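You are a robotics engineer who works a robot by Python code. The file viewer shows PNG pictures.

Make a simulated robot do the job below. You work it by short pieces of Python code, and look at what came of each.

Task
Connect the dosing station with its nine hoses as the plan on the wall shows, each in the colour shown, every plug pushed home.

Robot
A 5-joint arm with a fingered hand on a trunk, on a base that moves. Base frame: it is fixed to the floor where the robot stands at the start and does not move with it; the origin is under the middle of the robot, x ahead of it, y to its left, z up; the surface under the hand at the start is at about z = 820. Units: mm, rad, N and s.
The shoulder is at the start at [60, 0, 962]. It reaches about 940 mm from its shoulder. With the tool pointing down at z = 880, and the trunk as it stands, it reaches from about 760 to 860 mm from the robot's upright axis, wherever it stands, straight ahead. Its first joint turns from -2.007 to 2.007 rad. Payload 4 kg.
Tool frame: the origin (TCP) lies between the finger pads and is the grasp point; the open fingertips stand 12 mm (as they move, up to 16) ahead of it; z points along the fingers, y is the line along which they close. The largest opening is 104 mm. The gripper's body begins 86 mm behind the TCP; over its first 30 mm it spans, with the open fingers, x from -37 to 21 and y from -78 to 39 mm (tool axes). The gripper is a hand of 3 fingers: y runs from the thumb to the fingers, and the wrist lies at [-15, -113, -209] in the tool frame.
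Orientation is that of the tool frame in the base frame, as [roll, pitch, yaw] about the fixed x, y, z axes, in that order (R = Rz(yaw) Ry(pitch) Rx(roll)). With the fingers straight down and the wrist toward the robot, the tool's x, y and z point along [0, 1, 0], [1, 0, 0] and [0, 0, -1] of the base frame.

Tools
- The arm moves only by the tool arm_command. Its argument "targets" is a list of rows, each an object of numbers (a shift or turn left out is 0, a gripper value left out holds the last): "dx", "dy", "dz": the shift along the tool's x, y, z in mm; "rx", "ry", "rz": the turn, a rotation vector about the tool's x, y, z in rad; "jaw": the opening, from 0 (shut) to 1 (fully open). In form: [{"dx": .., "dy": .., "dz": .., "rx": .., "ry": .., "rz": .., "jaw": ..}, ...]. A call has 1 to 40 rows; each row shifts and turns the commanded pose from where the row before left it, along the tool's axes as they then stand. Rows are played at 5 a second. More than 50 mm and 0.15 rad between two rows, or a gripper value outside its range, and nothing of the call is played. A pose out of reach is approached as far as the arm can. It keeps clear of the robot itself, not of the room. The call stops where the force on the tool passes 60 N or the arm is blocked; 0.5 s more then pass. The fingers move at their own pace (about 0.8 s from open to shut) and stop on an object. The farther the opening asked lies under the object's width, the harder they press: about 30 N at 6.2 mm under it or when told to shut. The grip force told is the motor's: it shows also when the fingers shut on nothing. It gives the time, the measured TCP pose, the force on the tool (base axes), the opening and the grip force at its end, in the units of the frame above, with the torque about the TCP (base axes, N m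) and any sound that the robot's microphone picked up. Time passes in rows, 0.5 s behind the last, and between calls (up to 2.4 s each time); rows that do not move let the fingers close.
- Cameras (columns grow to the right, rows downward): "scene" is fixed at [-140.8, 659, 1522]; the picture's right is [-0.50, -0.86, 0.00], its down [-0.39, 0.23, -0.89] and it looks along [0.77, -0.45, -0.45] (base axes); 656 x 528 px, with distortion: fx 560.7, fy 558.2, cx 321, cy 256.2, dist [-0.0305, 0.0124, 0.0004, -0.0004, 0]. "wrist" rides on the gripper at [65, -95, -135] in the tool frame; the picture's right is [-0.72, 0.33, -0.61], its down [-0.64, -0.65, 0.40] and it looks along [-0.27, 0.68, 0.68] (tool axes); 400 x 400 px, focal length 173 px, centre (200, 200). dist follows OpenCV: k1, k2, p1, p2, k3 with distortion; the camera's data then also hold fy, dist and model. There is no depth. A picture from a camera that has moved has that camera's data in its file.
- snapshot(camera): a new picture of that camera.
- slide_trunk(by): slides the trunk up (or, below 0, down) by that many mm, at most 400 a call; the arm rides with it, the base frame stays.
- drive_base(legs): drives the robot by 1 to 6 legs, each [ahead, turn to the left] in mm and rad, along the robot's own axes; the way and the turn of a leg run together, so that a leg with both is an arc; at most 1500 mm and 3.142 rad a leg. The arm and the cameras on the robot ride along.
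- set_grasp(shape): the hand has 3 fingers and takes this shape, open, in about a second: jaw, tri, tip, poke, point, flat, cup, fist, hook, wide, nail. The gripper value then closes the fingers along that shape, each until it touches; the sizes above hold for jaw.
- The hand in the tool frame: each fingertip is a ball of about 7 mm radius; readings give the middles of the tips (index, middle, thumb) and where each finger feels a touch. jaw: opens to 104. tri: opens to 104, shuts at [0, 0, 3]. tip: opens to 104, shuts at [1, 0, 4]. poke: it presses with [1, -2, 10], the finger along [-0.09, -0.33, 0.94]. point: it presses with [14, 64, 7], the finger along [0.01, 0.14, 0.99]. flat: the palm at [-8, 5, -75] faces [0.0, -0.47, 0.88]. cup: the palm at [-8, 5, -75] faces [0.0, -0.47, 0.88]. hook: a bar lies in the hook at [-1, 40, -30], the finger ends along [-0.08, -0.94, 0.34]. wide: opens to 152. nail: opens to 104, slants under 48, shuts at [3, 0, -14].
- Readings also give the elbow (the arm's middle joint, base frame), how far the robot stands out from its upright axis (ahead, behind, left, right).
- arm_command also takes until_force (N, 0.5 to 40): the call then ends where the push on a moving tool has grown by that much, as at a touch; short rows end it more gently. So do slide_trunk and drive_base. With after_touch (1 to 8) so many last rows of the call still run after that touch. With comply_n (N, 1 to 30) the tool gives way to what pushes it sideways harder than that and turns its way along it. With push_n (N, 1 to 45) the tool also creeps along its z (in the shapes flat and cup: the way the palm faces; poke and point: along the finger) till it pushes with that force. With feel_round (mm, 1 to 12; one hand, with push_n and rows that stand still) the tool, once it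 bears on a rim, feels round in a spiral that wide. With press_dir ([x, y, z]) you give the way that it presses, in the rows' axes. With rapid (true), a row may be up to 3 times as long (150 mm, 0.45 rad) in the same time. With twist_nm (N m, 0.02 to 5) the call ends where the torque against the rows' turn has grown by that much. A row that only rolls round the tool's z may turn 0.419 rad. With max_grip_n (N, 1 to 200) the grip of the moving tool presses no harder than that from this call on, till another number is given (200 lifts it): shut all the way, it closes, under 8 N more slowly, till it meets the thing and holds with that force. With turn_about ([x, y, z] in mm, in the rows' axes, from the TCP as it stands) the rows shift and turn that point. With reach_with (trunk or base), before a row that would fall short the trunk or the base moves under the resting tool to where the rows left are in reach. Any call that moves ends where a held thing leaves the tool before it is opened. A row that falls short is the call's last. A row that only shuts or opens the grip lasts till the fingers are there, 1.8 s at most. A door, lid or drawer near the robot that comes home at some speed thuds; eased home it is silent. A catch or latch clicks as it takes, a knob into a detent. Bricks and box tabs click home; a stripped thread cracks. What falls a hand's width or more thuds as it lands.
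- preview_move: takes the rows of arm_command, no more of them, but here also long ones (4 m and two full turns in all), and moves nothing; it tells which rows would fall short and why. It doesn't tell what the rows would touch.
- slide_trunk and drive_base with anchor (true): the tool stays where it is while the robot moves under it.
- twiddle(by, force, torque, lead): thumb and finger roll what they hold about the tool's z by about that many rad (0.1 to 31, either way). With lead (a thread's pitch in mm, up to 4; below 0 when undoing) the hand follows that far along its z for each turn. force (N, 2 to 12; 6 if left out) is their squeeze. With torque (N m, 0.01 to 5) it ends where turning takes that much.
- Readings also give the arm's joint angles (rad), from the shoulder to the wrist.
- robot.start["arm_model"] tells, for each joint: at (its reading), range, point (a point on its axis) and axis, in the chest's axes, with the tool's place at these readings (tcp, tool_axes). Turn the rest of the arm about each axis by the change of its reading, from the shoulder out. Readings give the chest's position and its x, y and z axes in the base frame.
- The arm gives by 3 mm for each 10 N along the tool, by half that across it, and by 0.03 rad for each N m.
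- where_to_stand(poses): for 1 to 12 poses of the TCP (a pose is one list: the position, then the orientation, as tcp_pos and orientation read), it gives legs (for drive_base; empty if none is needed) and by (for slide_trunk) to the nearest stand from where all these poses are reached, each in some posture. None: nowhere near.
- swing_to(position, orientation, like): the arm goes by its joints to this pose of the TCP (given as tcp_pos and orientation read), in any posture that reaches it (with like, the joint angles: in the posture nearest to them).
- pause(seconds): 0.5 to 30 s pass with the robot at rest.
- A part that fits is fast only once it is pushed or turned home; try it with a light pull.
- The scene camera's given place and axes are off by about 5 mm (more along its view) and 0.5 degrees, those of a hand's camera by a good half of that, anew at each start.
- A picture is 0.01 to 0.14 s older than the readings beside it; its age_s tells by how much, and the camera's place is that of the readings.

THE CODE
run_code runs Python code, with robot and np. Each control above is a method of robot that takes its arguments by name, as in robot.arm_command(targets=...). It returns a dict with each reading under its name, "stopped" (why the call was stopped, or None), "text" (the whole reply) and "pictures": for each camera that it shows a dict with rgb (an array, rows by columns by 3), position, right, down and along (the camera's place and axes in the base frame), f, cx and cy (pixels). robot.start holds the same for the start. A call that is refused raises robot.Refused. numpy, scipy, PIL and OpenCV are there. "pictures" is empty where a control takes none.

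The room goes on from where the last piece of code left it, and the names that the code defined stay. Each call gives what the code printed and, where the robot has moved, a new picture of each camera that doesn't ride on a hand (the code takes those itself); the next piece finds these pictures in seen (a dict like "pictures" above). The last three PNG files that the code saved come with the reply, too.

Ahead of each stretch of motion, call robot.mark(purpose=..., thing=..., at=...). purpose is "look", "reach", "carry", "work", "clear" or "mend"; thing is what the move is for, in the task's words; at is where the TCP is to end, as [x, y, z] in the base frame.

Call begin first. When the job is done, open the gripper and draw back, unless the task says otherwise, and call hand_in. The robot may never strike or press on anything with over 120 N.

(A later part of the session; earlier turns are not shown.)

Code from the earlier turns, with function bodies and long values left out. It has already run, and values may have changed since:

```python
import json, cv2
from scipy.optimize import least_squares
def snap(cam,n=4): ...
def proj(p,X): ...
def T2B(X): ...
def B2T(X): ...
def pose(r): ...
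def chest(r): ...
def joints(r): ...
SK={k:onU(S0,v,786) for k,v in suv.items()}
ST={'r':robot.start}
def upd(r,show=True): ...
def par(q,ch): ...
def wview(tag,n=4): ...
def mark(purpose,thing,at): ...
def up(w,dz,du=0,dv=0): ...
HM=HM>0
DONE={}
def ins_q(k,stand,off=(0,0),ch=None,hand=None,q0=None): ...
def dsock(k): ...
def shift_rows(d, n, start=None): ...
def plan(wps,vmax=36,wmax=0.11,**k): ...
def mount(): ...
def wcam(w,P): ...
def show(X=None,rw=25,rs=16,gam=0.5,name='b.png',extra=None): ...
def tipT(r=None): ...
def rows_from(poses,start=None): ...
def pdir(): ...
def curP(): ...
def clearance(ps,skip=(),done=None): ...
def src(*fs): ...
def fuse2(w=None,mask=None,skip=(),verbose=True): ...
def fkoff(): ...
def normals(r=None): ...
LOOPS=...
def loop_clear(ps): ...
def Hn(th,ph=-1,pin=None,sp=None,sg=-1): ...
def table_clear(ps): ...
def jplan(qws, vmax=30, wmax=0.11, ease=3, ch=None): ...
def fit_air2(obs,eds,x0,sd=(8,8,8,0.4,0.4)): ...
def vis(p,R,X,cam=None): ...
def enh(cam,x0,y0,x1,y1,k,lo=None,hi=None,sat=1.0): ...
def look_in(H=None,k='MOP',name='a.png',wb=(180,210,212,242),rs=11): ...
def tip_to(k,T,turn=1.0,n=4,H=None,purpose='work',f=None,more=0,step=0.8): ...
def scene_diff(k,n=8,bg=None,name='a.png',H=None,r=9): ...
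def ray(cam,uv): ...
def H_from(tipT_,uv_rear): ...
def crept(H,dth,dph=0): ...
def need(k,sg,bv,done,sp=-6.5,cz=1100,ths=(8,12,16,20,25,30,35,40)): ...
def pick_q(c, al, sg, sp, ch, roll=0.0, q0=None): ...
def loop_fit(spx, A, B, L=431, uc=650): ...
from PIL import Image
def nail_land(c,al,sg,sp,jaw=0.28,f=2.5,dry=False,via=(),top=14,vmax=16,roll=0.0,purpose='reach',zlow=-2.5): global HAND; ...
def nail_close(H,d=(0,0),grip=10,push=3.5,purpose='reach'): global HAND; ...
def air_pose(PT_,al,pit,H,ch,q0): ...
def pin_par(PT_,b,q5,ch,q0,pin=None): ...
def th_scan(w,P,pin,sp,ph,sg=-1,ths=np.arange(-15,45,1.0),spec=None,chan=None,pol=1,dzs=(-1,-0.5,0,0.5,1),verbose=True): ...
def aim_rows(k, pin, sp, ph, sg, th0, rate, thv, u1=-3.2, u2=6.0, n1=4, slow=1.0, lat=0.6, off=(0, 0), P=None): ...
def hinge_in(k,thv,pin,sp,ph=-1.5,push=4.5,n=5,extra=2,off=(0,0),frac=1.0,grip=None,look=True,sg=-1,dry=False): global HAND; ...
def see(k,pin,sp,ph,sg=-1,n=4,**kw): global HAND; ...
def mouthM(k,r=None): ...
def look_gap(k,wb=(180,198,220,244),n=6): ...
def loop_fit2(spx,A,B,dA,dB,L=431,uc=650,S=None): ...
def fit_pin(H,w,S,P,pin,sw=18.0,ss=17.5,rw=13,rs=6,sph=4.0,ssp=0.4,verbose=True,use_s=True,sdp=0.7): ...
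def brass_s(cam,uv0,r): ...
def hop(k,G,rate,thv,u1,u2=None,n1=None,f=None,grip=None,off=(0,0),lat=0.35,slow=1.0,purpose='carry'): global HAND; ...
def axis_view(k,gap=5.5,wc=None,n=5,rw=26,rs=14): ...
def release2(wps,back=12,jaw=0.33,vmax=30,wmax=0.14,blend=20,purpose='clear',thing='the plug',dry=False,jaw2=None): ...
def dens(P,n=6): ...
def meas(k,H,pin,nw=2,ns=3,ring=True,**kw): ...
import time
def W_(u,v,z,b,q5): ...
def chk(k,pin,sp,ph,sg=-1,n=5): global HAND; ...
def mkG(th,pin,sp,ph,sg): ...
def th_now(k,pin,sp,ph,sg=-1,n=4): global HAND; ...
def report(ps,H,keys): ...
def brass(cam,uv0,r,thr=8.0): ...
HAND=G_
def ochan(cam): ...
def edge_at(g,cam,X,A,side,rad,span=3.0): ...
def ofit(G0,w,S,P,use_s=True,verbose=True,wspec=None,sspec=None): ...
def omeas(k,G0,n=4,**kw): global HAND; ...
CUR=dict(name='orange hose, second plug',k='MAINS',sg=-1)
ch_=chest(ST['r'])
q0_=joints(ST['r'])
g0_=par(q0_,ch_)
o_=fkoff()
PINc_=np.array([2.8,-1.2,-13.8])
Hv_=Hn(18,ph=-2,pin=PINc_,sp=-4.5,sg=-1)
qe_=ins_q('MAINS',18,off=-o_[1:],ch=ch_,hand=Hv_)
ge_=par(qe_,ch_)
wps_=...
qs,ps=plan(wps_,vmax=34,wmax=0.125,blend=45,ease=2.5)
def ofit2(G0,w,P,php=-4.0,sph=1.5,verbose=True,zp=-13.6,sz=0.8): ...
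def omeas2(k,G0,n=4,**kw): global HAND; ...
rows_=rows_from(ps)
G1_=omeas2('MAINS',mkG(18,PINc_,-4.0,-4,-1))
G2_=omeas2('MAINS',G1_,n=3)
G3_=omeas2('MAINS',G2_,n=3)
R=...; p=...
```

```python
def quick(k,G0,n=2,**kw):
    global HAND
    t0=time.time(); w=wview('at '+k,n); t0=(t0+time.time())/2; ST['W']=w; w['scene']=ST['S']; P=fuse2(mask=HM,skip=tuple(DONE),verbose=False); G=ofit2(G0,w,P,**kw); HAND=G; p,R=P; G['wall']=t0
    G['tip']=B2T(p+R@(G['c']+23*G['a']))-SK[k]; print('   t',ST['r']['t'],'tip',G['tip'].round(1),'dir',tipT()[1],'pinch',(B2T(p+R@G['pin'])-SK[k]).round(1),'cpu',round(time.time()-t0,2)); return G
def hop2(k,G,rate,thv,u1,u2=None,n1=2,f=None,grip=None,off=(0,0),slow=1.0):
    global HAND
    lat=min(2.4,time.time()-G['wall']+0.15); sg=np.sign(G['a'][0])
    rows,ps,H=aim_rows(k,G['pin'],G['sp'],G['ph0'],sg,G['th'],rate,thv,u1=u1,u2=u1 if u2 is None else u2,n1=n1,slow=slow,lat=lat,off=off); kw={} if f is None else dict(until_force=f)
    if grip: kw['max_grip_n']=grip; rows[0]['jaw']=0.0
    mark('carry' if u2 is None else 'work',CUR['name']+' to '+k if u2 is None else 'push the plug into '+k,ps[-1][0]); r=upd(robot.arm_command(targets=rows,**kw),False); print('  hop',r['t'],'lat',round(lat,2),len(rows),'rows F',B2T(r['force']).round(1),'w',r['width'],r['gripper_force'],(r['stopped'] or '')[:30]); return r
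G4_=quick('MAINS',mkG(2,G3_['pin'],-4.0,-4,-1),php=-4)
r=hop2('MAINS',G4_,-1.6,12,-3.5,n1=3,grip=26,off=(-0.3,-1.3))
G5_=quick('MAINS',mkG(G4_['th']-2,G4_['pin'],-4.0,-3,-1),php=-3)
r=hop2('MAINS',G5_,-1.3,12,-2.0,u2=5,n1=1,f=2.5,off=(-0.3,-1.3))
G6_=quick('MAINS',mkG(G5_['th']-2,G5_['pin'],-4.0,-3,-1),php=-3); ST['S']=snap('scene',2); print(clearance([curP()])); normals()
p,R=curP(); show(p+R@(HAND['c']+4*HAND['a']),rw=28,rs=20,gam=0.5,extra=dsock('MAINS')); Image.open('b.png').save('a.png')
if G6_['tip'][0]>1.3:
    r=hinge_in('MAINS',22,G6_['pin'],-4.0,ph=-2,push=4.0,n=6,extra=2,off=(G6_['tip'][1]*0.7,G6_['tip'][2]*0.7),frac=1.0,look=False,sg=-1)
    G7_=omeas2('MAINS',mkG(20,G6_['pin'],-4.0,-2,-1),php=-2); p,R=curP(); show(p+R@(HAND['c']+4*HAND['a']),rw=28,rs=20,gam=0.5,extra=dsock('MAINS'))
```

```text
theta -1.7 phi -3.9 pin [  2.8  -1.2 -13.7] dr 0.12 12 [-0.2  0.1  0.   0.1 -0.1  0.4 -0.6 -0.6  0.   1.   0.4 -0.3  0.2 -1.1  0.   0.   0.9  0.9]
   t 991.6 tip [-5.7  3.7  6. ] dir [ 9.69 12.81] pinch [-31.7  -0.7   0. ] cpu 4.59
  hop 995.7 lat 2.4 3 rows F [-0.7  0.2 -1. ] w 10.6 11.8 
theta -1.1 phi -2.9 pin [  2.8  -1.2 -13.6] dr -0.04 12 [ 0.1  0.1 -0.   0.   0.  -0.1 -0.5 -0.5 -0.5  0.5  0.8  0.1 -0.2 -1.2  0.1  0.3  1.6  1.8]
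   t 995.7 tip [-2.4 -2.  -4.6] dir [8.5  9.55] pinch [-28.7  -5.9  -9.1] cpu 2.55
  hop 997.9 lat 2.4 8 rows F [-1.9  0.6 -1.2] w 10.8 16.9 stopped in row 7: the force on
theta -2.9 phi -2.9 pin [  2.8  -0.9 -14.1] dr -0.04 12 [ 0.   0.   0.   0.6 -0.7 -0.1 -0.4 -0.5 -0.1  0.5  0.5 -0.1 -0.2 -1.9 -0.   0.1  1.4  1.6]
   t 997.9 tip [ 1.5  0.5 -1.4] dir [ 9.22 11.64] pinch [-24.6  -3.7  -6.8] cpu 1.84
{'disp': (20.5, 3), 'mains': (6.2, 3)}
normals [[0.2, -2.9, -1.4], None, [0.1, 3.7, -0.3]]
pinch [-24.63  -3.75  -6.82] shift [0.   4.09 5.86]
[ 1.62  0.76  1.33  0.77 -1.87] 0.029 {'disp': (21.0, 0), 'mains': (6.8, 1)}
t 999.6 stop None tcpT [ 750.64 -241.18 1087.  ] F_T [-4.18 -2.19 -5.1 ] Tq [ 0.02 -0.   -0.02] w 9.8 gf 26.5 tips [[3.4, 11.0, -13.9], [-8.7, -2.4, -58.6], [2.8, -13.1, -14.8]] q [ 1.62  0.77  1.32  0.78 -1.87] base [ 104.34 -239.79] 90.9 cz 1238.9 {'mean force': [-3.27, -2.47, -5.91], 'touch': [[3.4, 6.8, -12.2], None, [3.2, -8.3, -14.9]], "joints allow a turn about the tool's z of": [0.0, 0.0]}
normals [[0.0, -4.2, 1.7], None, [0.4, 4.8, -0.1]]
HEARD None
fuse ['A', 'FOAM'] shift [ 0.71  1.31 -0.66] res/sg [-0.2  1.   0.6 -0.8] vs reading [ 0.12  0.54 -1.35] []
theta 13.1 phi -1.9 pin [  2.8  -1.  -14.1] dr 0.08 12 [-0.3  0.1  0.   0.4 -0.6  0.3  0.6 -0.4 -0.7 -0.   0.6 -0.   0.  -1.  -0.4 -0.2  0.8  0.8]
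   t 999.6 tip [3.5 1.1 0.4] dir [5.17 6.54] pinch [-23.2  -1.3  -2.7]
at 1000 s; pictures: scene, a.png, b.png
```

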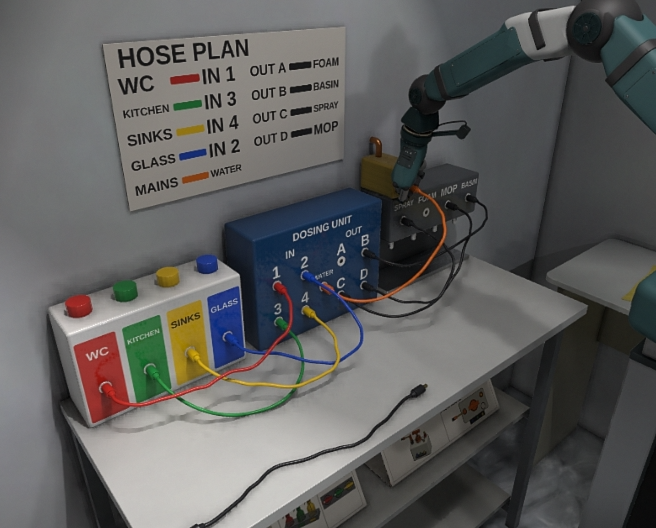

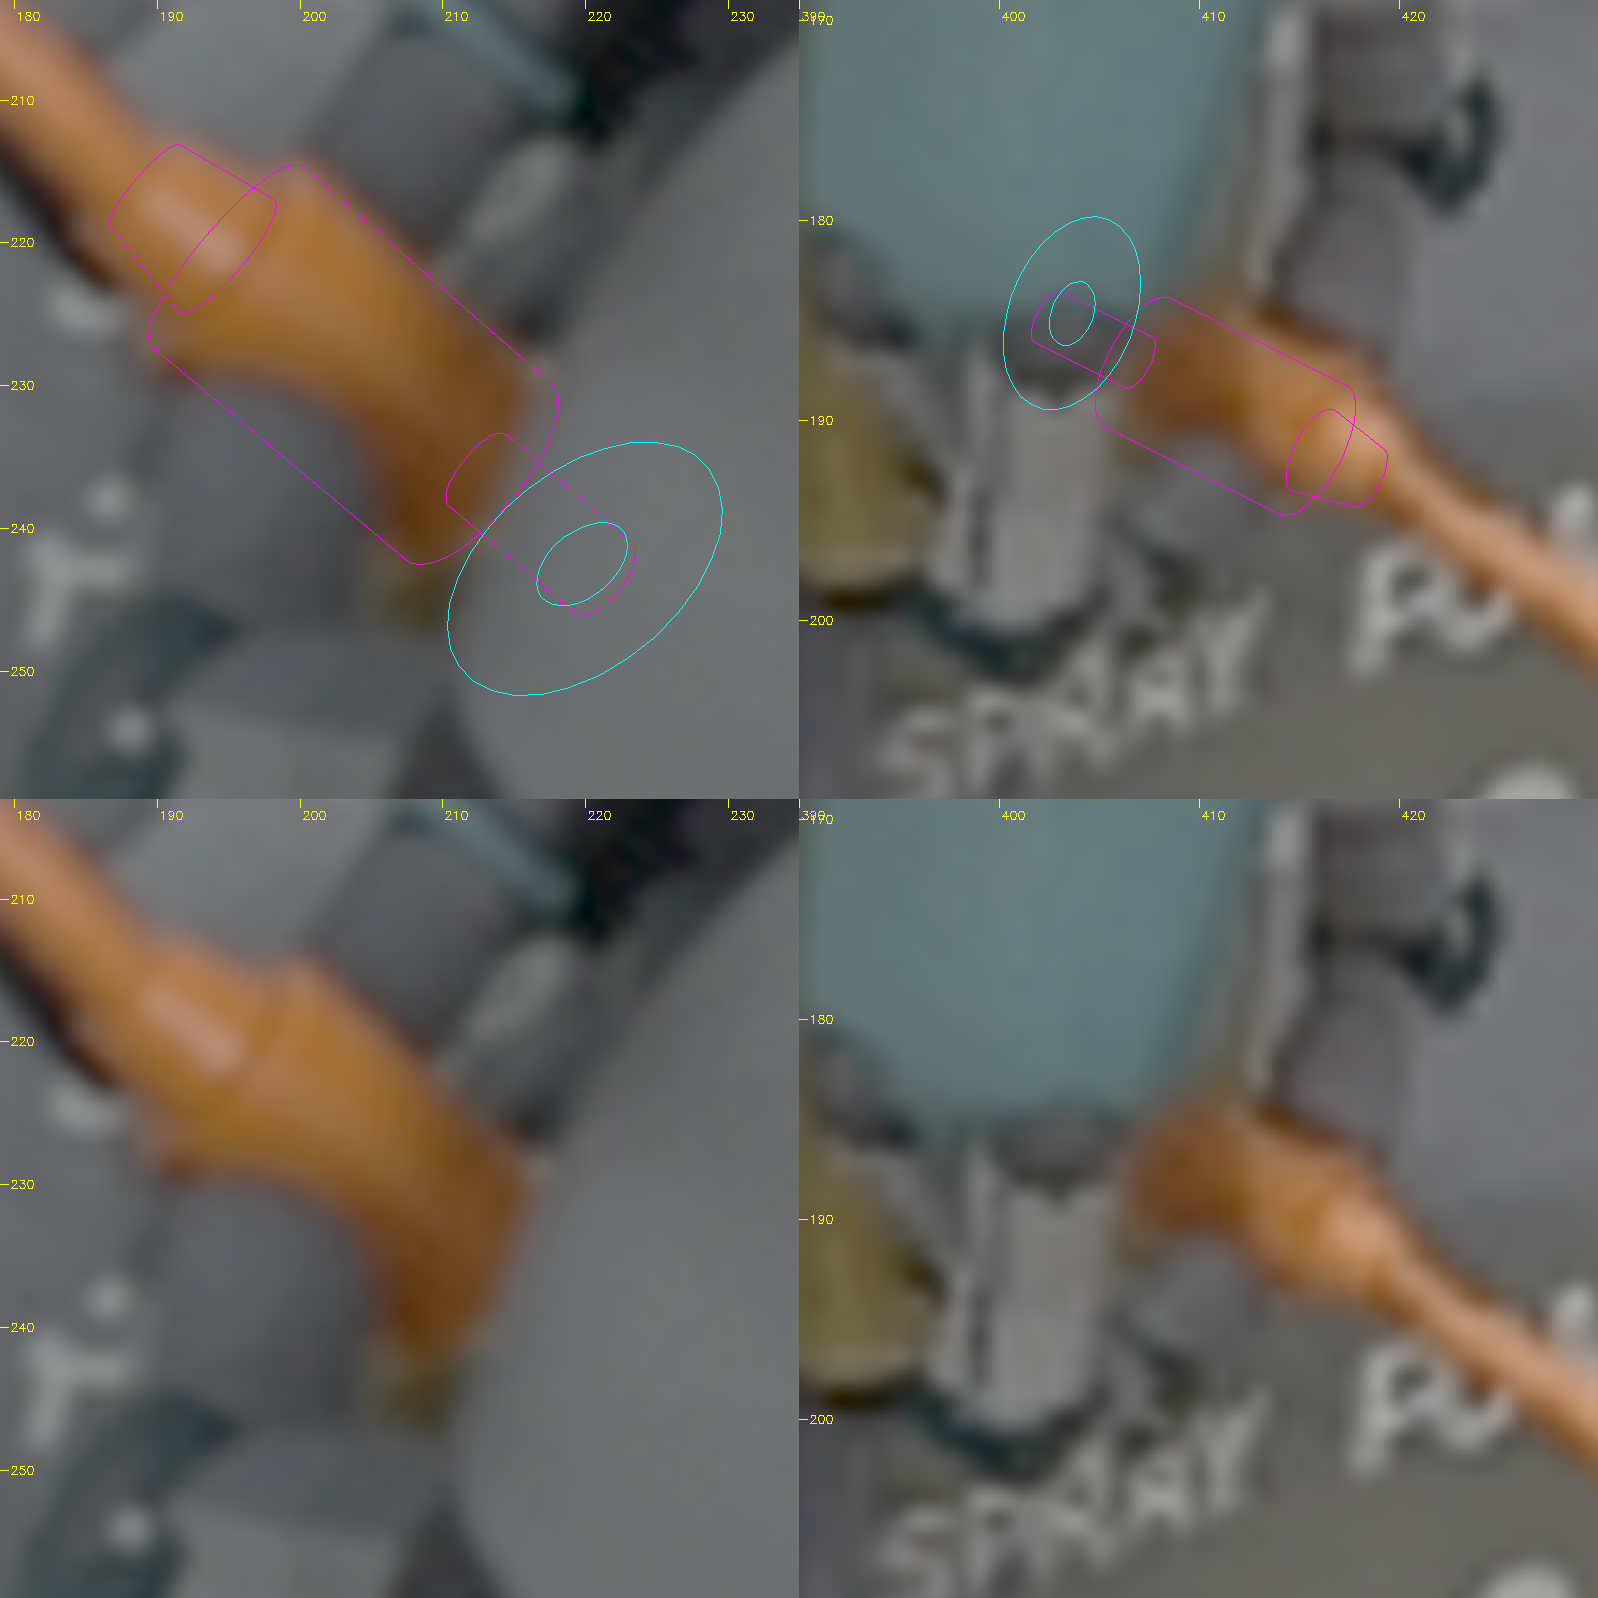

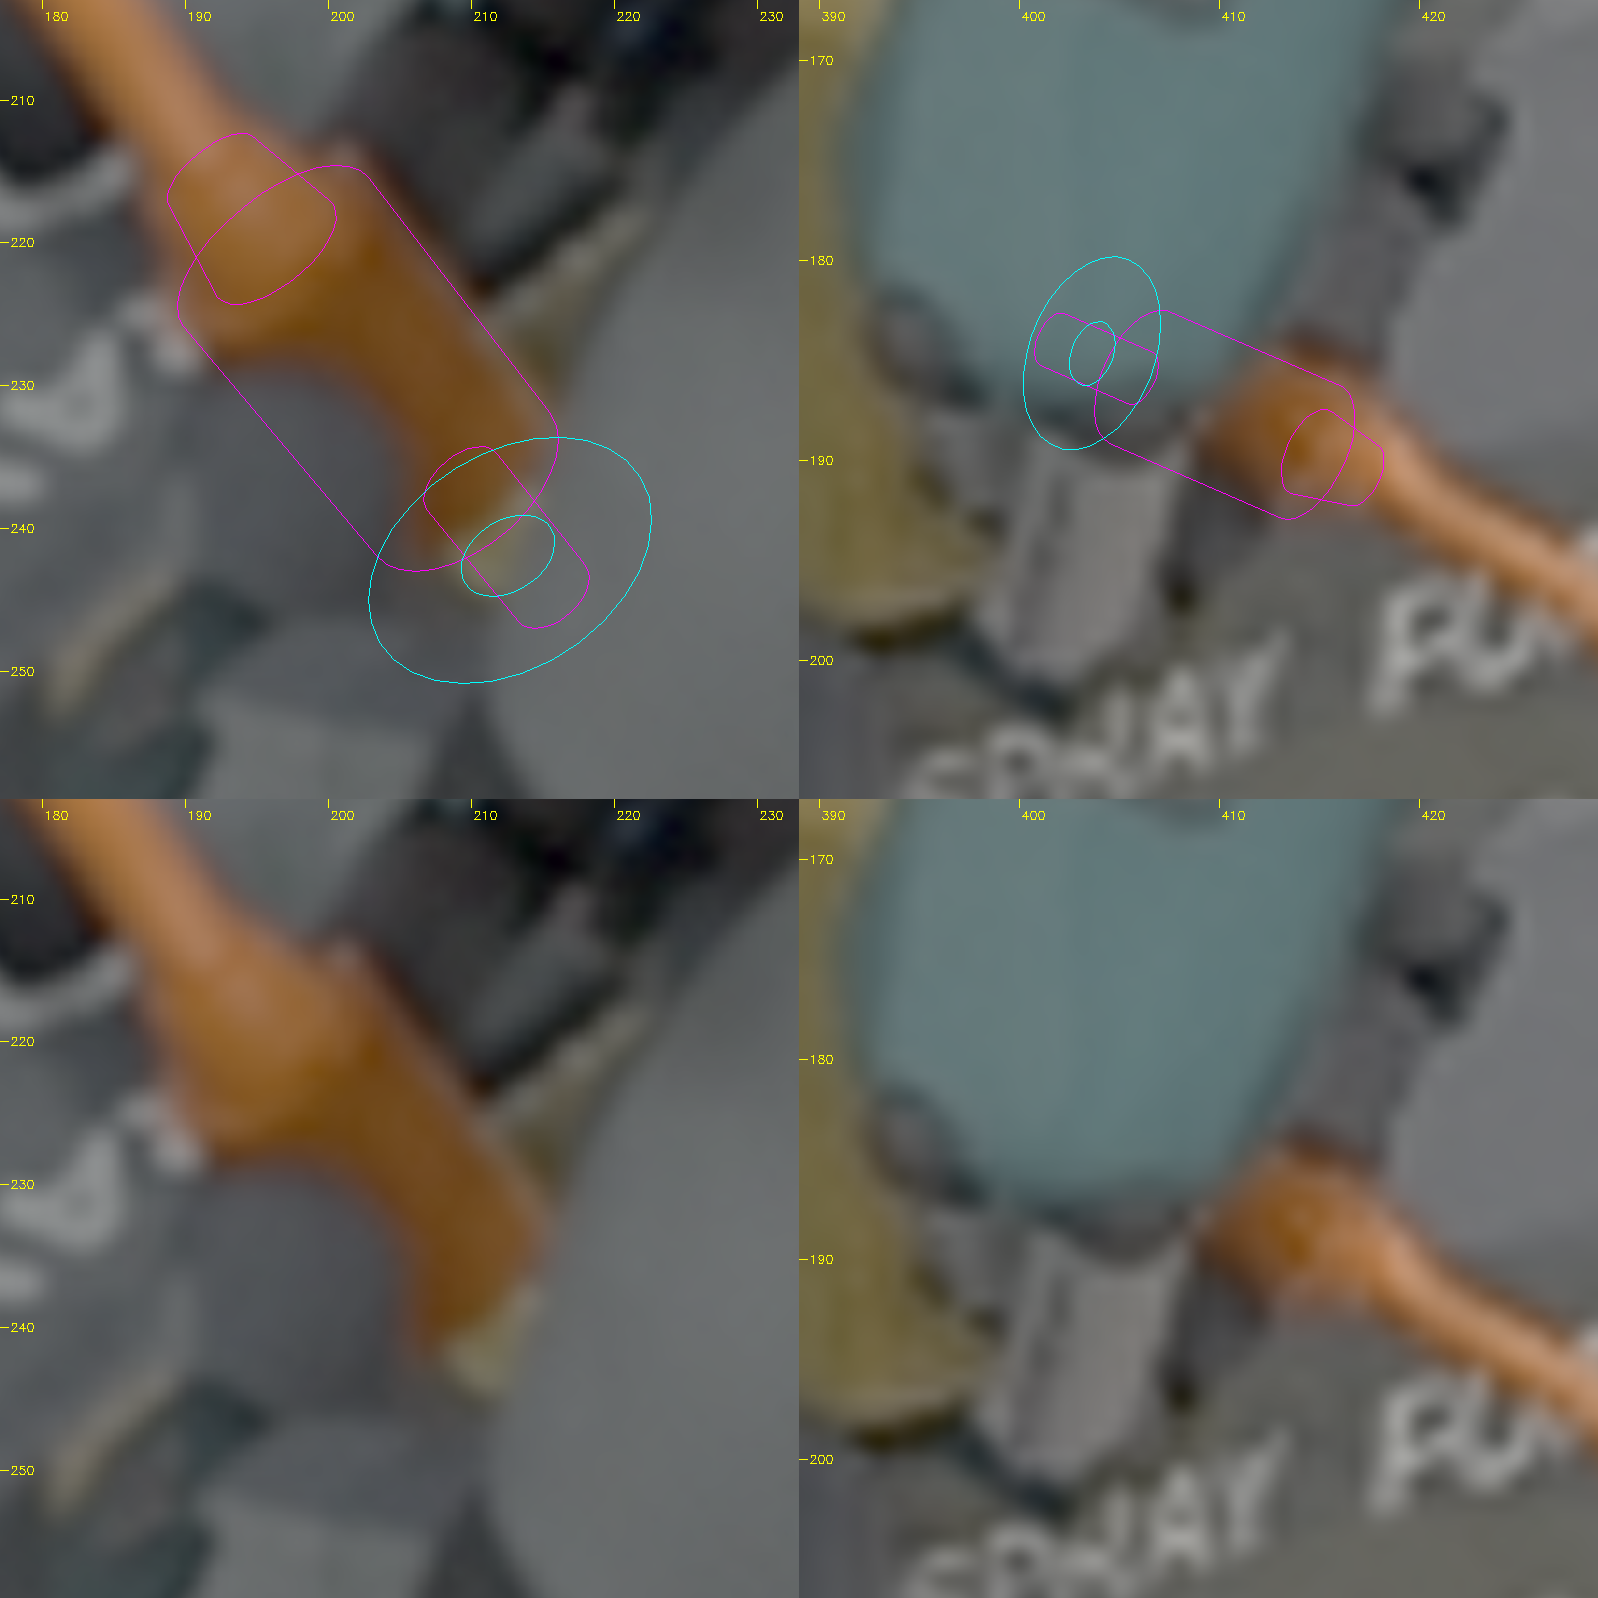

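```python
G8_=omeas2('MAINS',mkG(15,G7_['pin'],-2.5,-2,-1),php=-2)
r=hinge_in('MAINS',29,G8_['pin'],-2.5,ph=-1.5,push=3.5,n=4,extra=4,off=(-0.3,-1.2),frac=1.0,look=False,sg=-1,grip=12)
G9_=omeas2('MAINS',mkG(26,G8_['pin'],-2.5,-2,-1),php=-2); print(mouthM('MAINS'),clearance([curP()])); p,R=curP(); show(p+R@(HAND['c']+4*HAND['a']),rw=28,rs=20,gam=0.5,extra=dsock('MAINS'))
```

```text
fuse ['A', 'FOAM'] shift [ 0.71  1.31 -0.66] res/sg [-0.2  0.9  0.6 -0.8] vs reading [ 0.11  0.54 -1.36] []
theta 12.6 phi -2.0 pin [  2.8  -1.1 -14. ] dr 0.14 12 [-0.1  0.   0.   0.2 -0.5  0.5  0.5 -0.5 -0.9 -0.5  0.1  0.7  0.6 -0.4  0.1  0.1 -0.  -0. ]
   t 999.6 tip [2.  1.  0.4] dir [5.46 6.96] pinch [-23.2  -1.4  -2.7]
pinch [-23.21  -1.43  -2.68] shift [0.   1.13 1.48]
[ 1.62  0.71  1.45  0.6  -1.95] 0.033 {'disp': (19.8, 0), 'mains': (8.3, 1)}
t 1001.5 stop None tcpT [ 752.88 -238.49 1089.2 ] F_T [-1.97  1.01 -5.1 ] Tq [-0.03  0.04 -0.02] w 10.4 gf 11.8 tips [[2.6, 12.2, -12.4], [-8.7, -2.4, -58.6], [2.8, -13.1, -14.8]] q [ 1.62  0.7   1.45  0.61 -1.94] base [ 104.34 -239.79] 90.9 cz 1238.9 {'mean force': [-3.73, 0.25, -5.17], 'touch': [[1.1, 7.1, -11.9], None, [3.1, -9.4, -14.7]], "joints allow a turn about the tool's z of": [0.0, 0.0]}
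normals [[-1.5, -5.1, 0.5], None, [0.3, 3.7, 0.1]]
HEARD None
fuse ['A', 'FOAM'] shift [ 0.23  1.5  -0.55] res/sg [-0.   0.5  0.4 -0.8] vs reading [-0.04  1.02 -0.21] []
theta 27.7 phi -2.0 pin [  2.8  -1.2 -14. ] dr 0.18 12 [ 0.1 -0.  -0.   0.1 -0.5  0.6 -2.5 -0.5  0.5  0.1  0.1 -0.3  0.6  0.6  0.8  1.1 -1.4 -1.2]
   t 1001.5 tip [2.9 1.3 0.3] dir [-0.    1.28] pinch [-22.6   1.3  -0.3]
[ -0. -14. -43.] {'disp': (22.4, 0), 'mains': (11.7, 1)}
at 1001 s; pictures: scene, b.png
```

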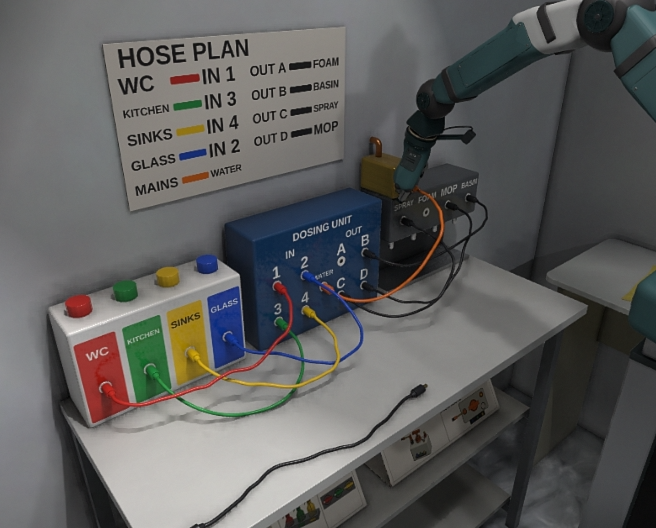

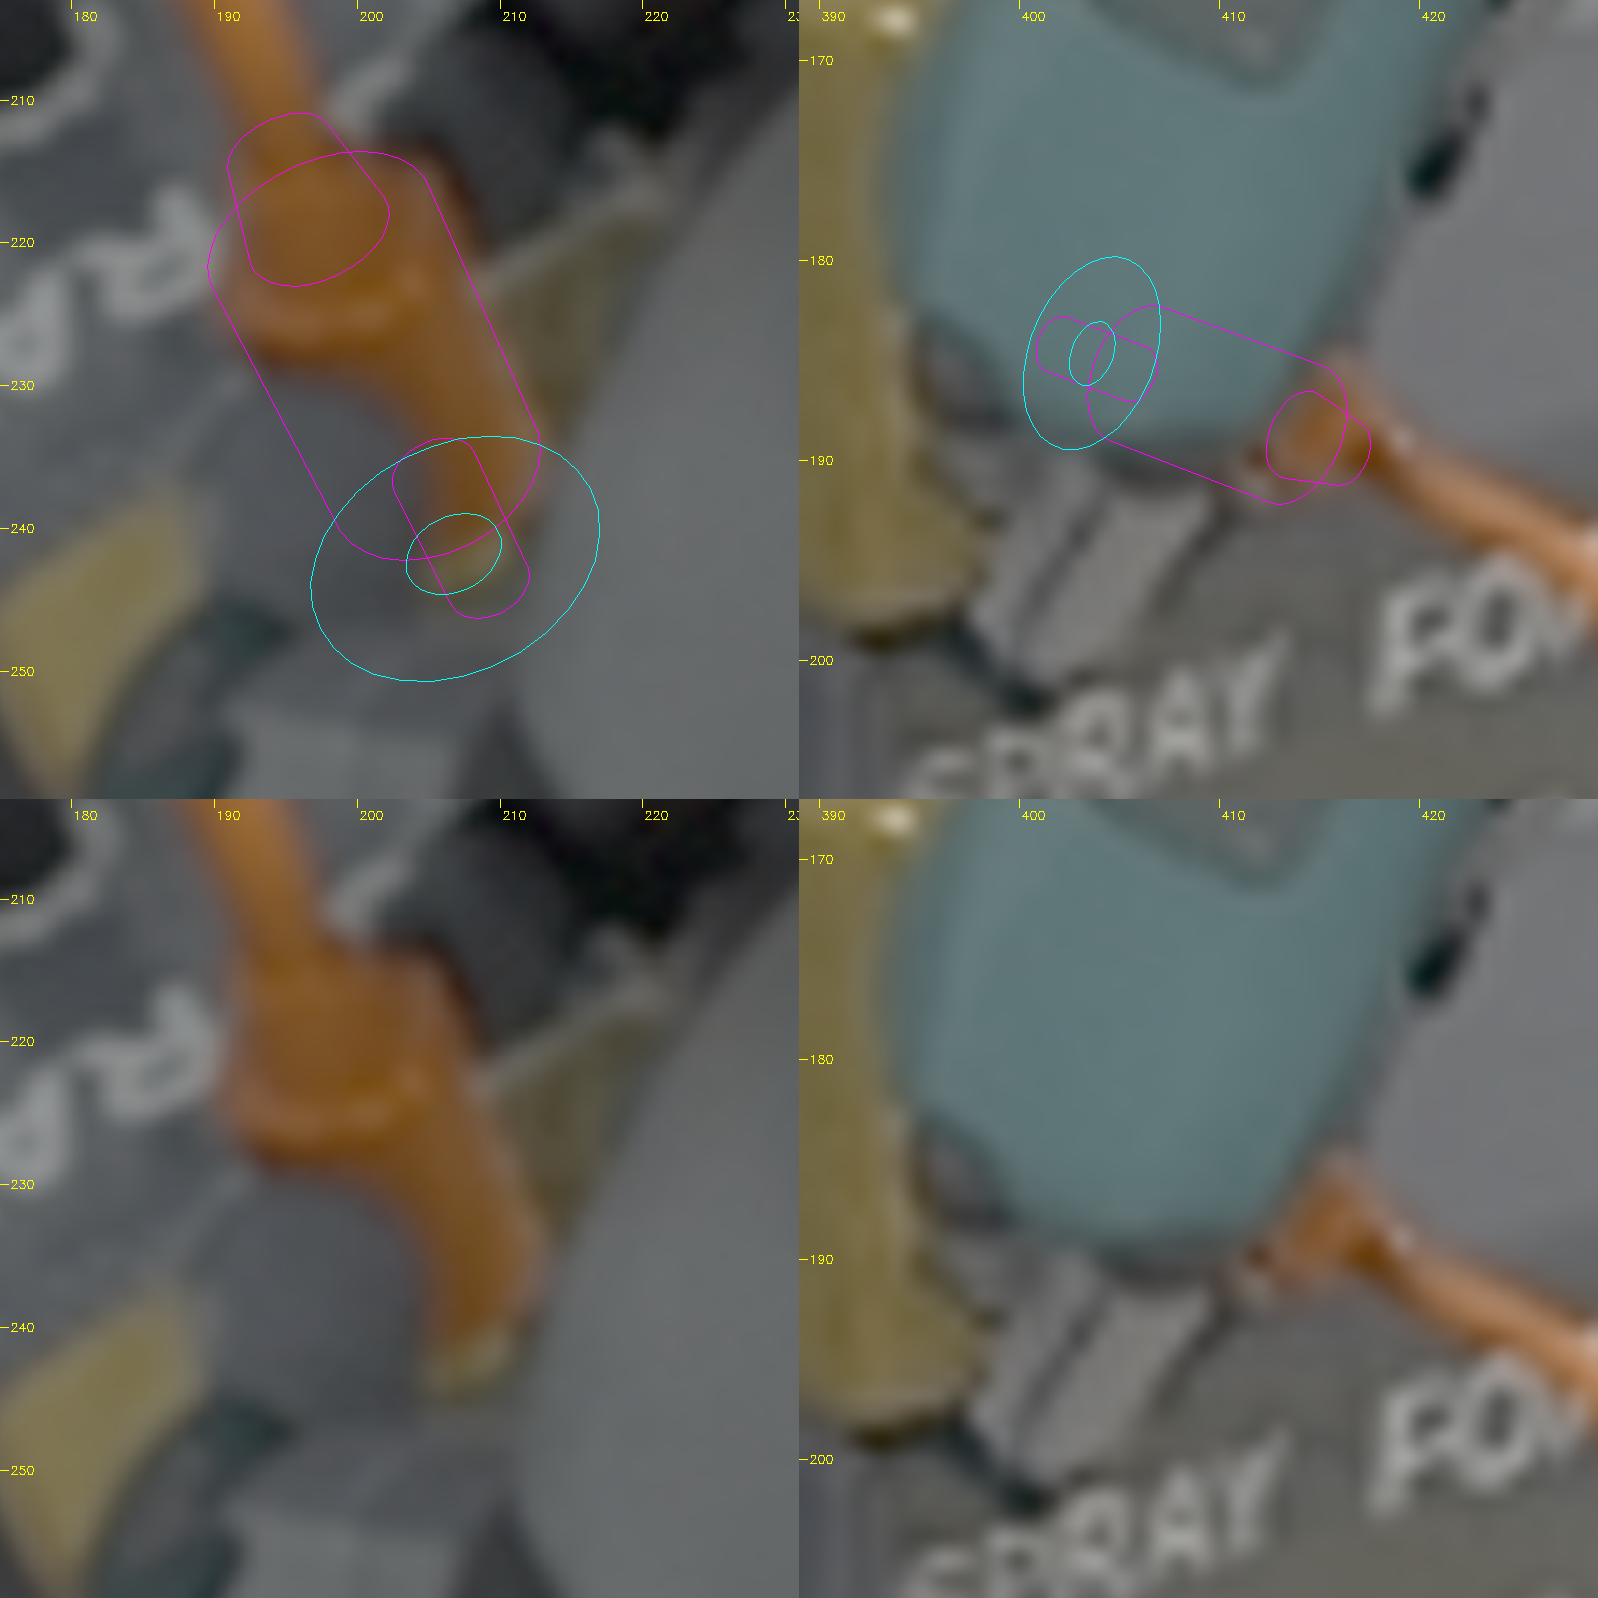

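```python
mark('work','push the plug into MAINS',pose(ST['r'])[0]+T2B([3,-0.8,-2]))
r=upd(robot.arm_command(targets=shift_rows(T2B([0,-0.9,-2.0]),3)+[{}]*3,push_n=4.5,press_dir=pdir())); normals()
Ga_=omeas2('MAINS',G9_,php=-2); print(mouthM('MAINS'),clearance([curP()])); p,R=curP(); show(p+R@(HAND['c']+4*HAND['a']),rw=28,rs=20,gam=0.5,extra=dsock('MAINS'))
```

```text
t 1002.9 stop None tcpT [ 752.63 -238.75 1088.1 ] F_T [-4.74  0.73 -3.9 ] Tq [-0.05 -0.03  0.05] w 10.6 gf 11.9 tips [[3.0, 12.5, -13.7], [-8.7, -2.4, -58.6], [2.8, -13.1, -14.8]] q [ 1.62  0.71  1.44  0.61 -1.94] base [ 104.34 -239.79] 90.9 cz 1238.9 {'mean force': [-4.2, 0.44, -3.8], 'touch': [[1.1, 6.6, -10.9], None, [3.0, -8.5, -15.2]], "joints allow a turn about the tool's z of": [0.0, 0.0]}
normals [[-1.9, -5.9, 2.8], None, [0.2, 4.6, -0.4]]
fuse ['A', 'FOAM'] shift [ 0.38  0.83 -0.85] res/sg [-0.5  0.5  0.6 -0.6] vs reading [ 0.84  0.52 -0.2 ] []
theta 27.0 phi -2.0 pin [  2.8  -1.2 -13.9] dr 0.24 12 [-0.  -0.  -0.   0.1 -0.4  0.8 -1.6 -0.6  0.4  0.4  0.1 -0.6  0.5  0.5  0.6  0.6 -0.9 -0.8]
   t 1002.9 tip [ 3.5  0.8 -0.6] dir [0.54 1.85] pinch [-21.9   0.5  -1.4]
[-16. -34.  13.] {'disp': (21.2, 0), 'mains': (11.2, 1)}
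at 1003 s; pictures: scene, b.png
```

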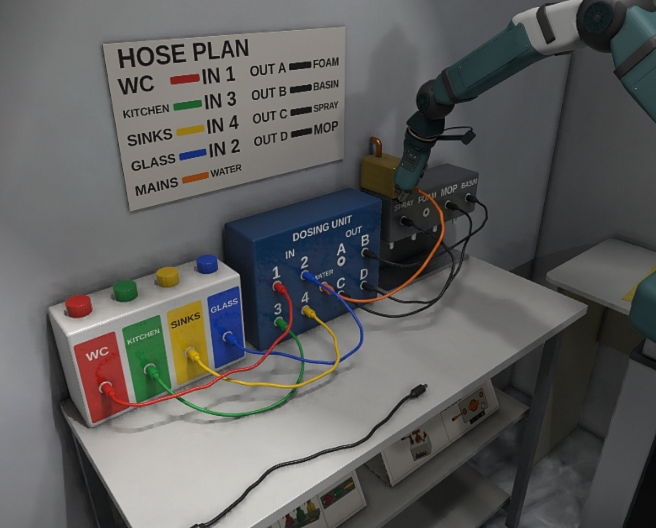

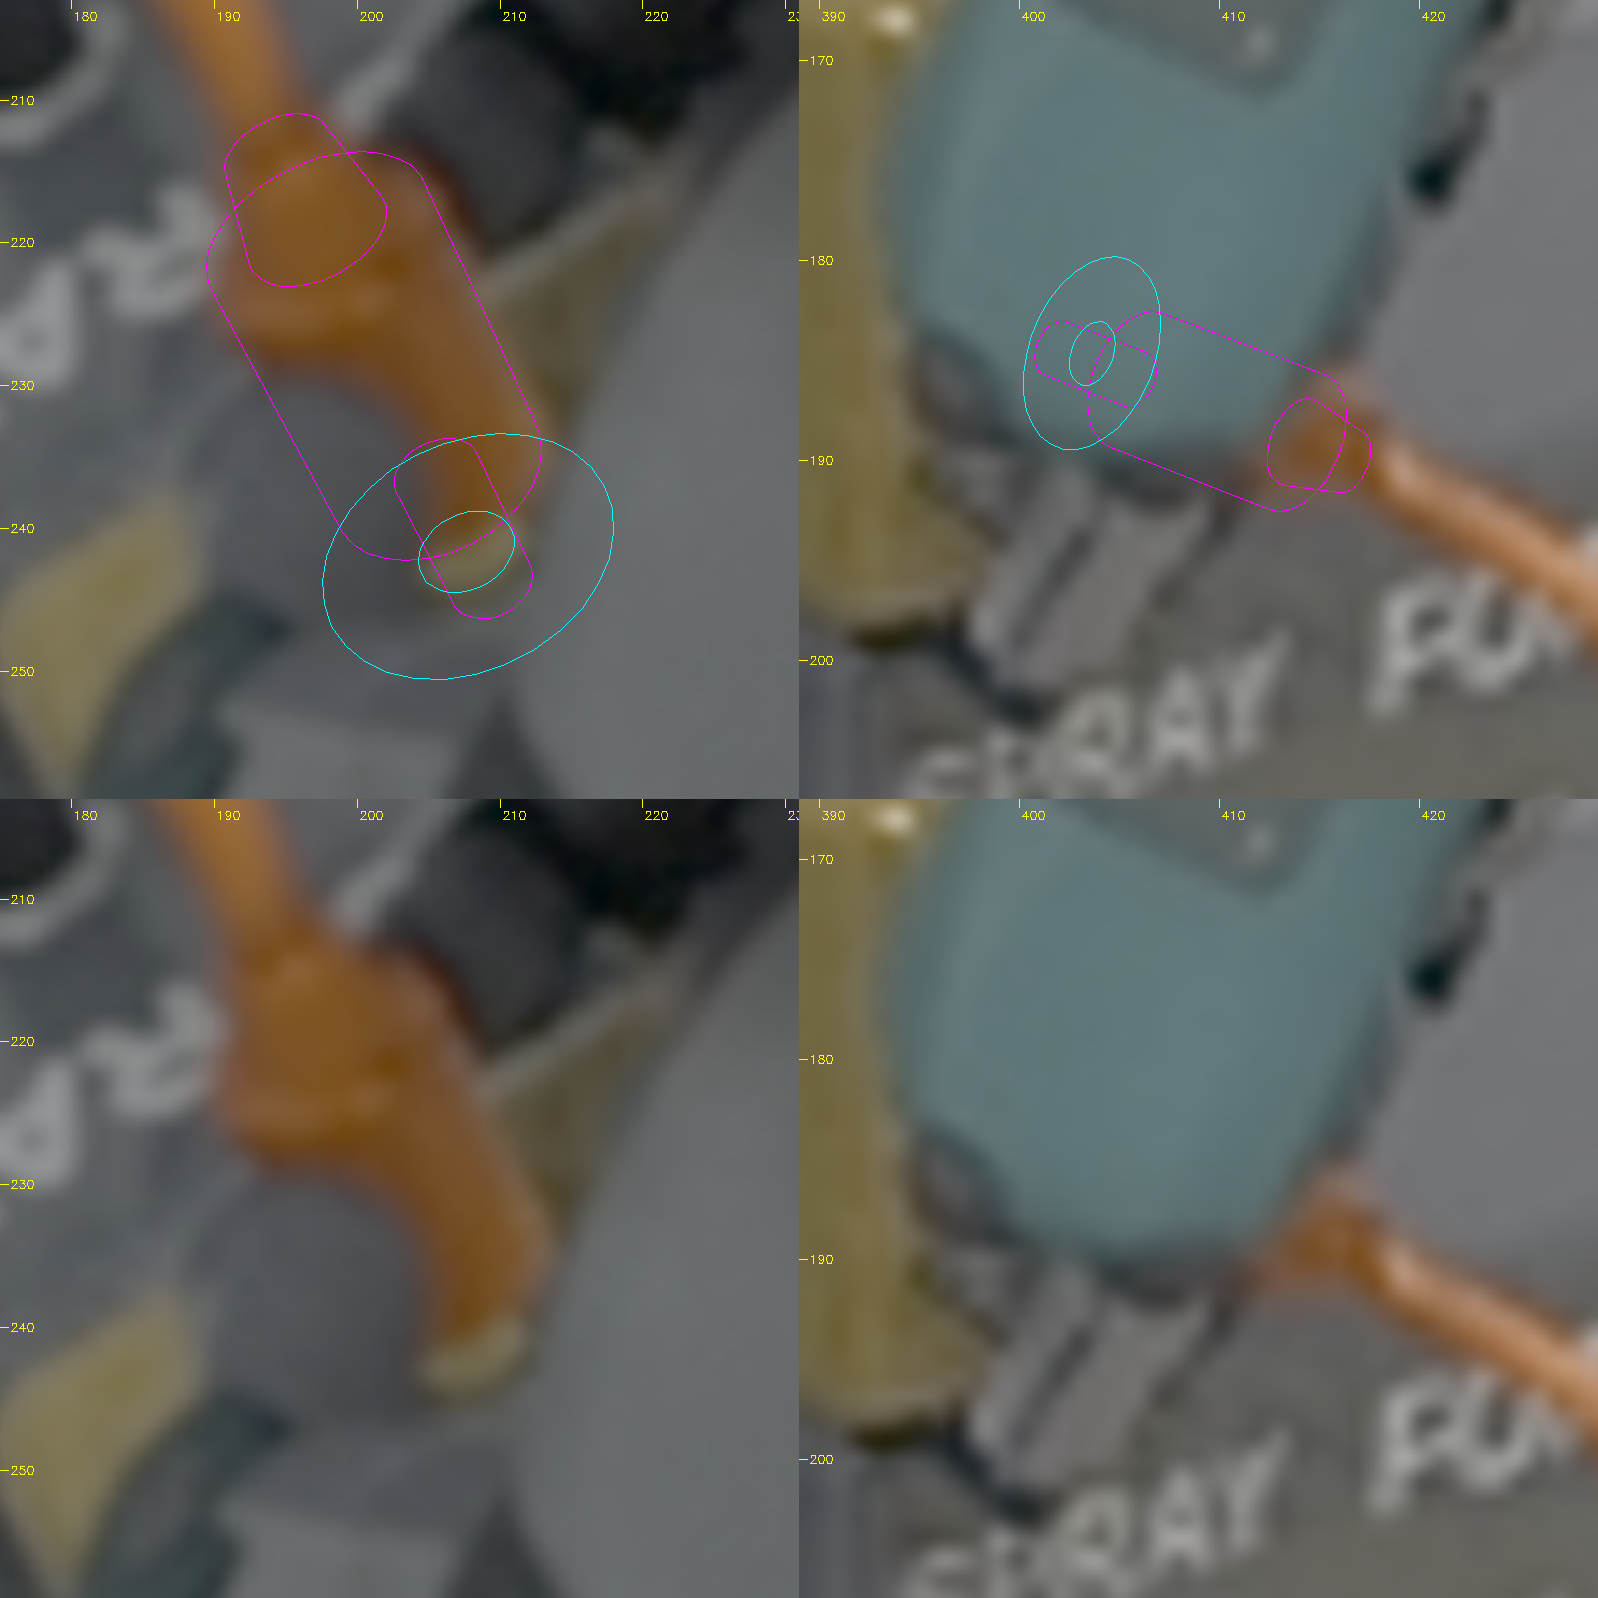

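```python
mark('work','push the plug into MAINS',pose(ST['r'])[0]+T2B([3,0,-2]))
r=upd(robot.arm_command(targets=shift_rows(T2B([0,0.2,-2.0]),3)+[{}]*3,push_n=4.5,press_dir=pdir())); normals()
Gb_=omeas2('MAINS',Ga_,php=-2,n=8); print(mouthM('MAINS'),clearance([curP()])); p,R=curP(); show(p+R@(HAND['c']+4*HAND['a']),rw=28,rs=20,gam=0.5,extra=dsock('MAINS'))
```

```text
t 1004.4 stop None tcpT [ 754.23 -238.9  1087.3 ] F_T [-3.21  0.19 -2.1 ] Tq [ 0.02 -0.01  0.02] w 10.9 gf 11.8 tips [[3.0, 12.5, -13.7], [-8.7, -2.4, -58.6], [2.8, -13.1, -14.8]] q [ 1.62  0.71  1.44  0.6  -1.94] base [ 104.34 -239.79] 90.9 cz 1238.9 {'mean force': [-2.69, -0.11, -1.47], 'touch': [[2.1, 7.0, -12.7], None, [3.0, -9.1, -15.1]], "joints allow a turn about the tool's z of": [0.0, 0.0]}
normals [[-0.9, -5.5, 1.0], None, [0.2, 4.0, -0.3]]
fuse ['A', 'FOAM'] shift [ 0.48  1.51 -0.45] res/sg [-0.1  0.6  0.5 -0.6] vs reading [ 0.32  0.89 -0.78] []
theta 27.0 phi -2.0 pin [  2.8  -1.1 -14. ] dr 0.25 12 [ 0.   0.  -0.   0.1 -0.5  0.8 -0.6 -0.6  0.   0.3  0.3 -0.4  0.4  0.1  0.3  0.3 -0.3 -0.1]
   t 1004.4 tip [ 4.6  1.  -1.9] dir [0.54 2.05] pinch [-20.9   0.8  -2.9]
[32.  0.  0.] {'disp': (19.5, 0), 'mains': (10.2, 1)}
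at 1004 s; pictures: scene, b.png
```

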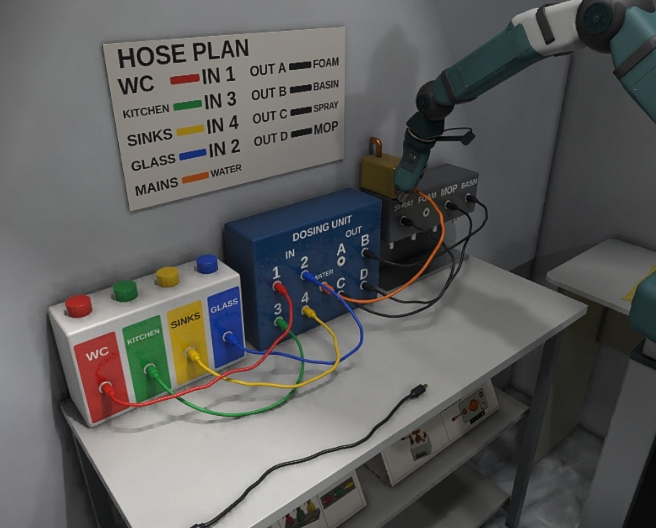

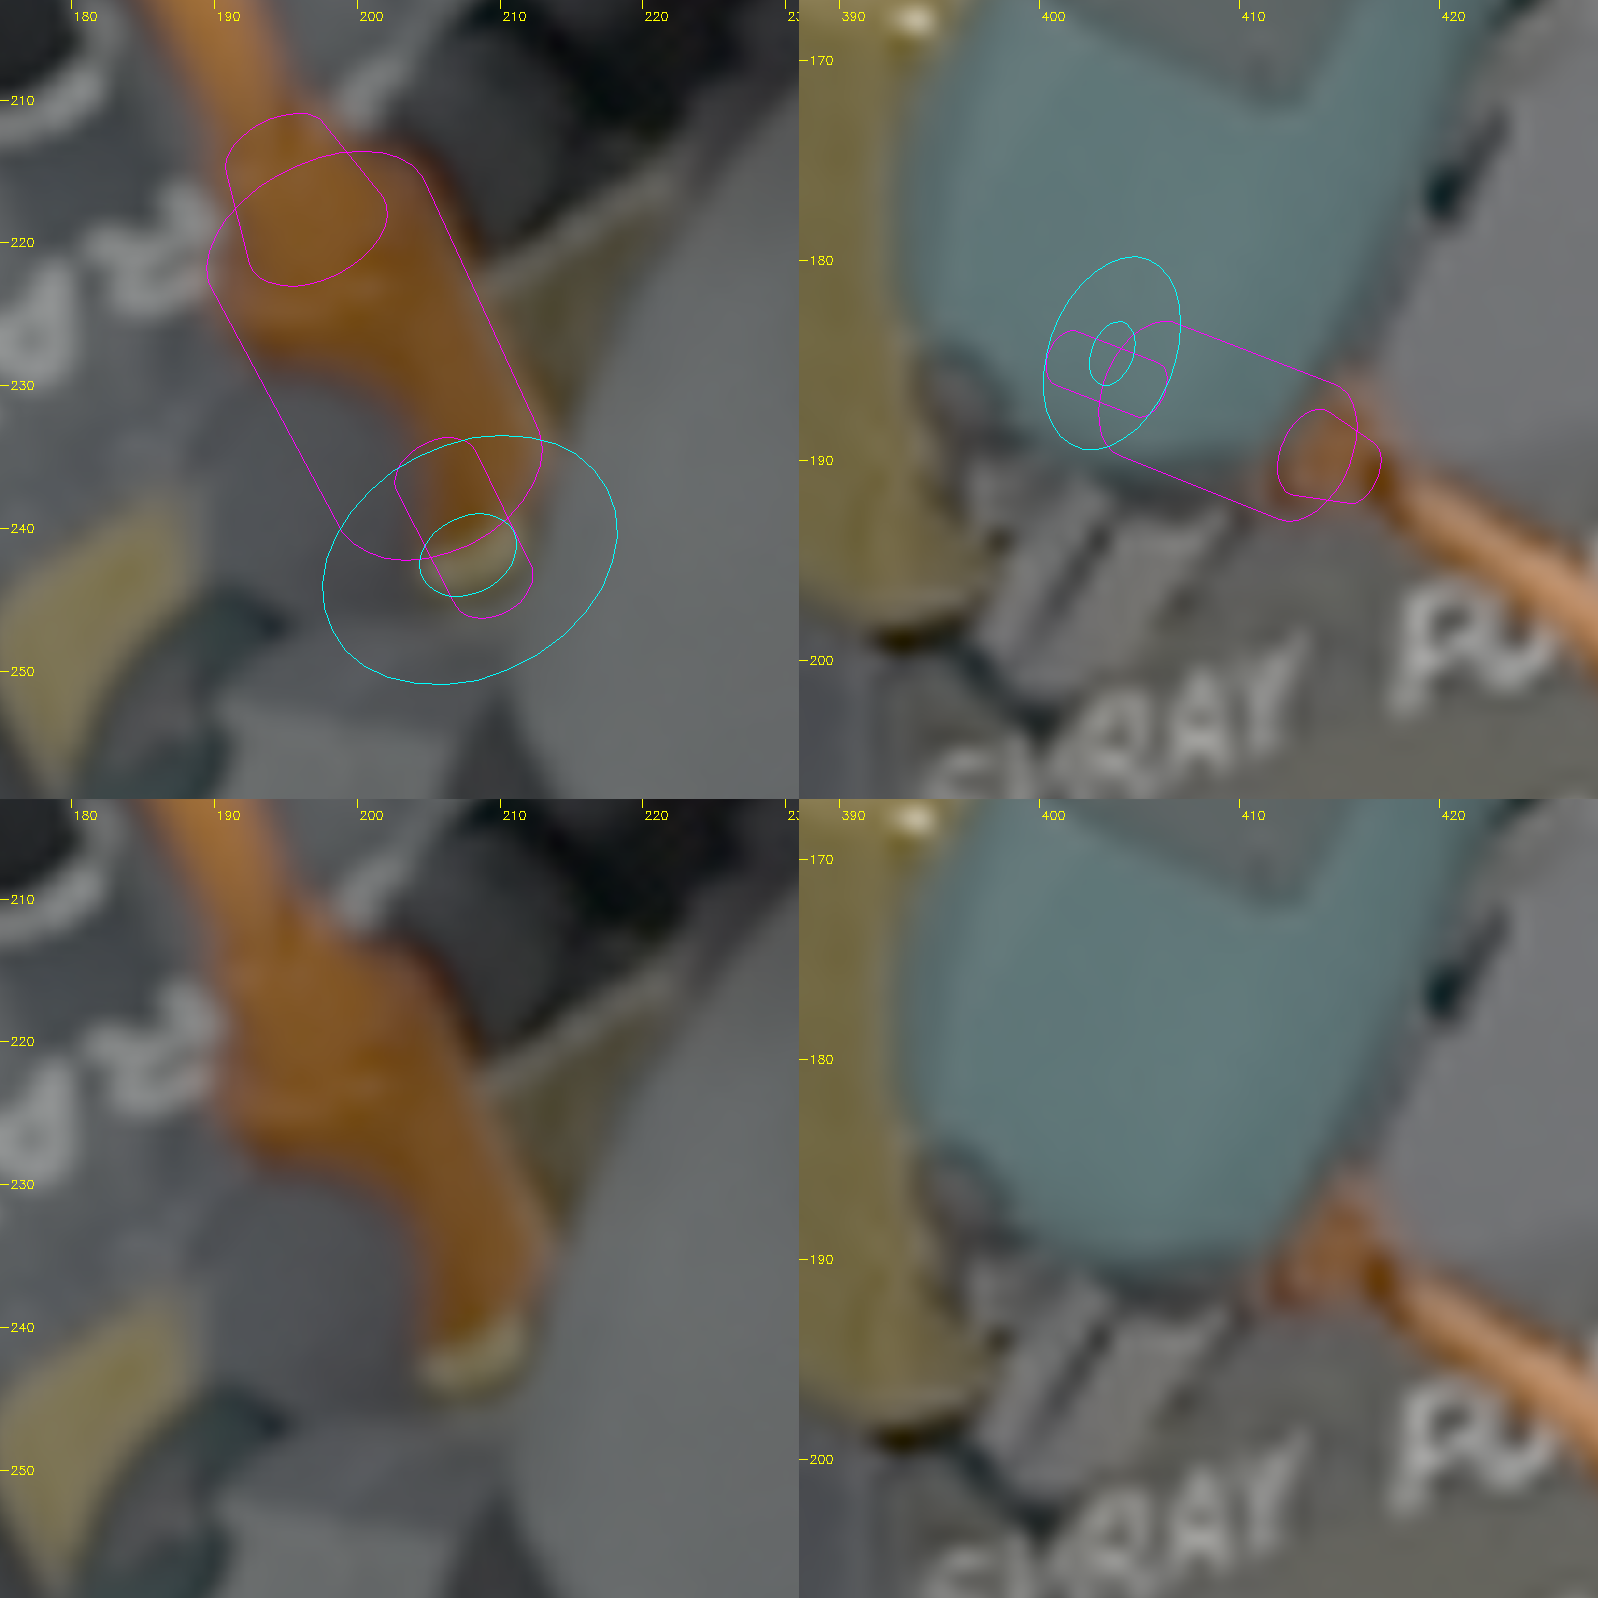

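```python
r=hinge_in('MAINS',37,Gb_['pin'],-2.3,ph=-1.5,push=6,n=4,extra=3,off=(0.6,-3.2),frac=1.0,look=False,sg=-1)
Gc_=omeas2('MAINS',mkG(36,Gb_['pin'],-2.3,-2,-1),php=-2,n=8); print(mouthM('MAINS'),clearance([curP()])); p,R=curP(); show(p+R@(HAND['c']+4*HAND['a']),rw=28,rs=20,gam=0.5,extra=dsock('MAINS'))
```

```text
pinch [-20.92   0.79  -2.86] shift [ 0.   -0.19 -0.34]
[ 1.62  0.67  1.56  0.43 -2.05] 0.037 {'disp': (16.2, 0), 'mains': (8.3, 8)}
t 1006.0 stop None tcpT [ 757.26 -240.28 1087.6 ] F_T [-5.92 -0.3  -4.2 ] Tq [-0.01 -0.01  0.03] w 11.3 gf 12.3 tips [[3.0, 12.5, -13.7], [-8.7, -2.4, -58.6], [3.4, -14.6, -14.9]] q [ 1.62  0.67  1.55  0.43 -2.05] base [ 104.34 -239.79] 90.9 cz 1238.9 {'mean force': [-5.94, -1.3, -2.15], 'touch': [[1.2, 7.3, -10.3], None, [3.1, -10.1, -15.6]], "joints allow a turn about the tool's z of": [0.0, 0.0]}
normals [[-1.8, -5.2, 3.4], None, [-0.3, 4.5, -0.7]]
HEARD None
fuse ['A', 'FOAM'] shift [ 0.65  1.82 -0.01] res/sg [ 0.2  0.7  0.4 -0.4] vs reading [ 0.15  2.31 -0.54] []
theta 34.7 phi -2.0 pin [  2.8  -1.2 -13.8] dr 0.47 12 [-0.1  0.   0.  -0.  -0.3  1.6 -1.1 -0.1  0.3  0.2  0.2 -0.8  1.   0.3  0.2  0.3 -0.9 -0.9]
   t 1006.0 tip [ 5.9  0.6 -2.7] dir [1.17 1.99] pinch [-19.4   0.1  -3.6]
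[ 8. 21.  0.] {'disp': (17.7, 0), 'mains': (11.5, 8)}
at 1006 s; pictures: scene, b.png
```

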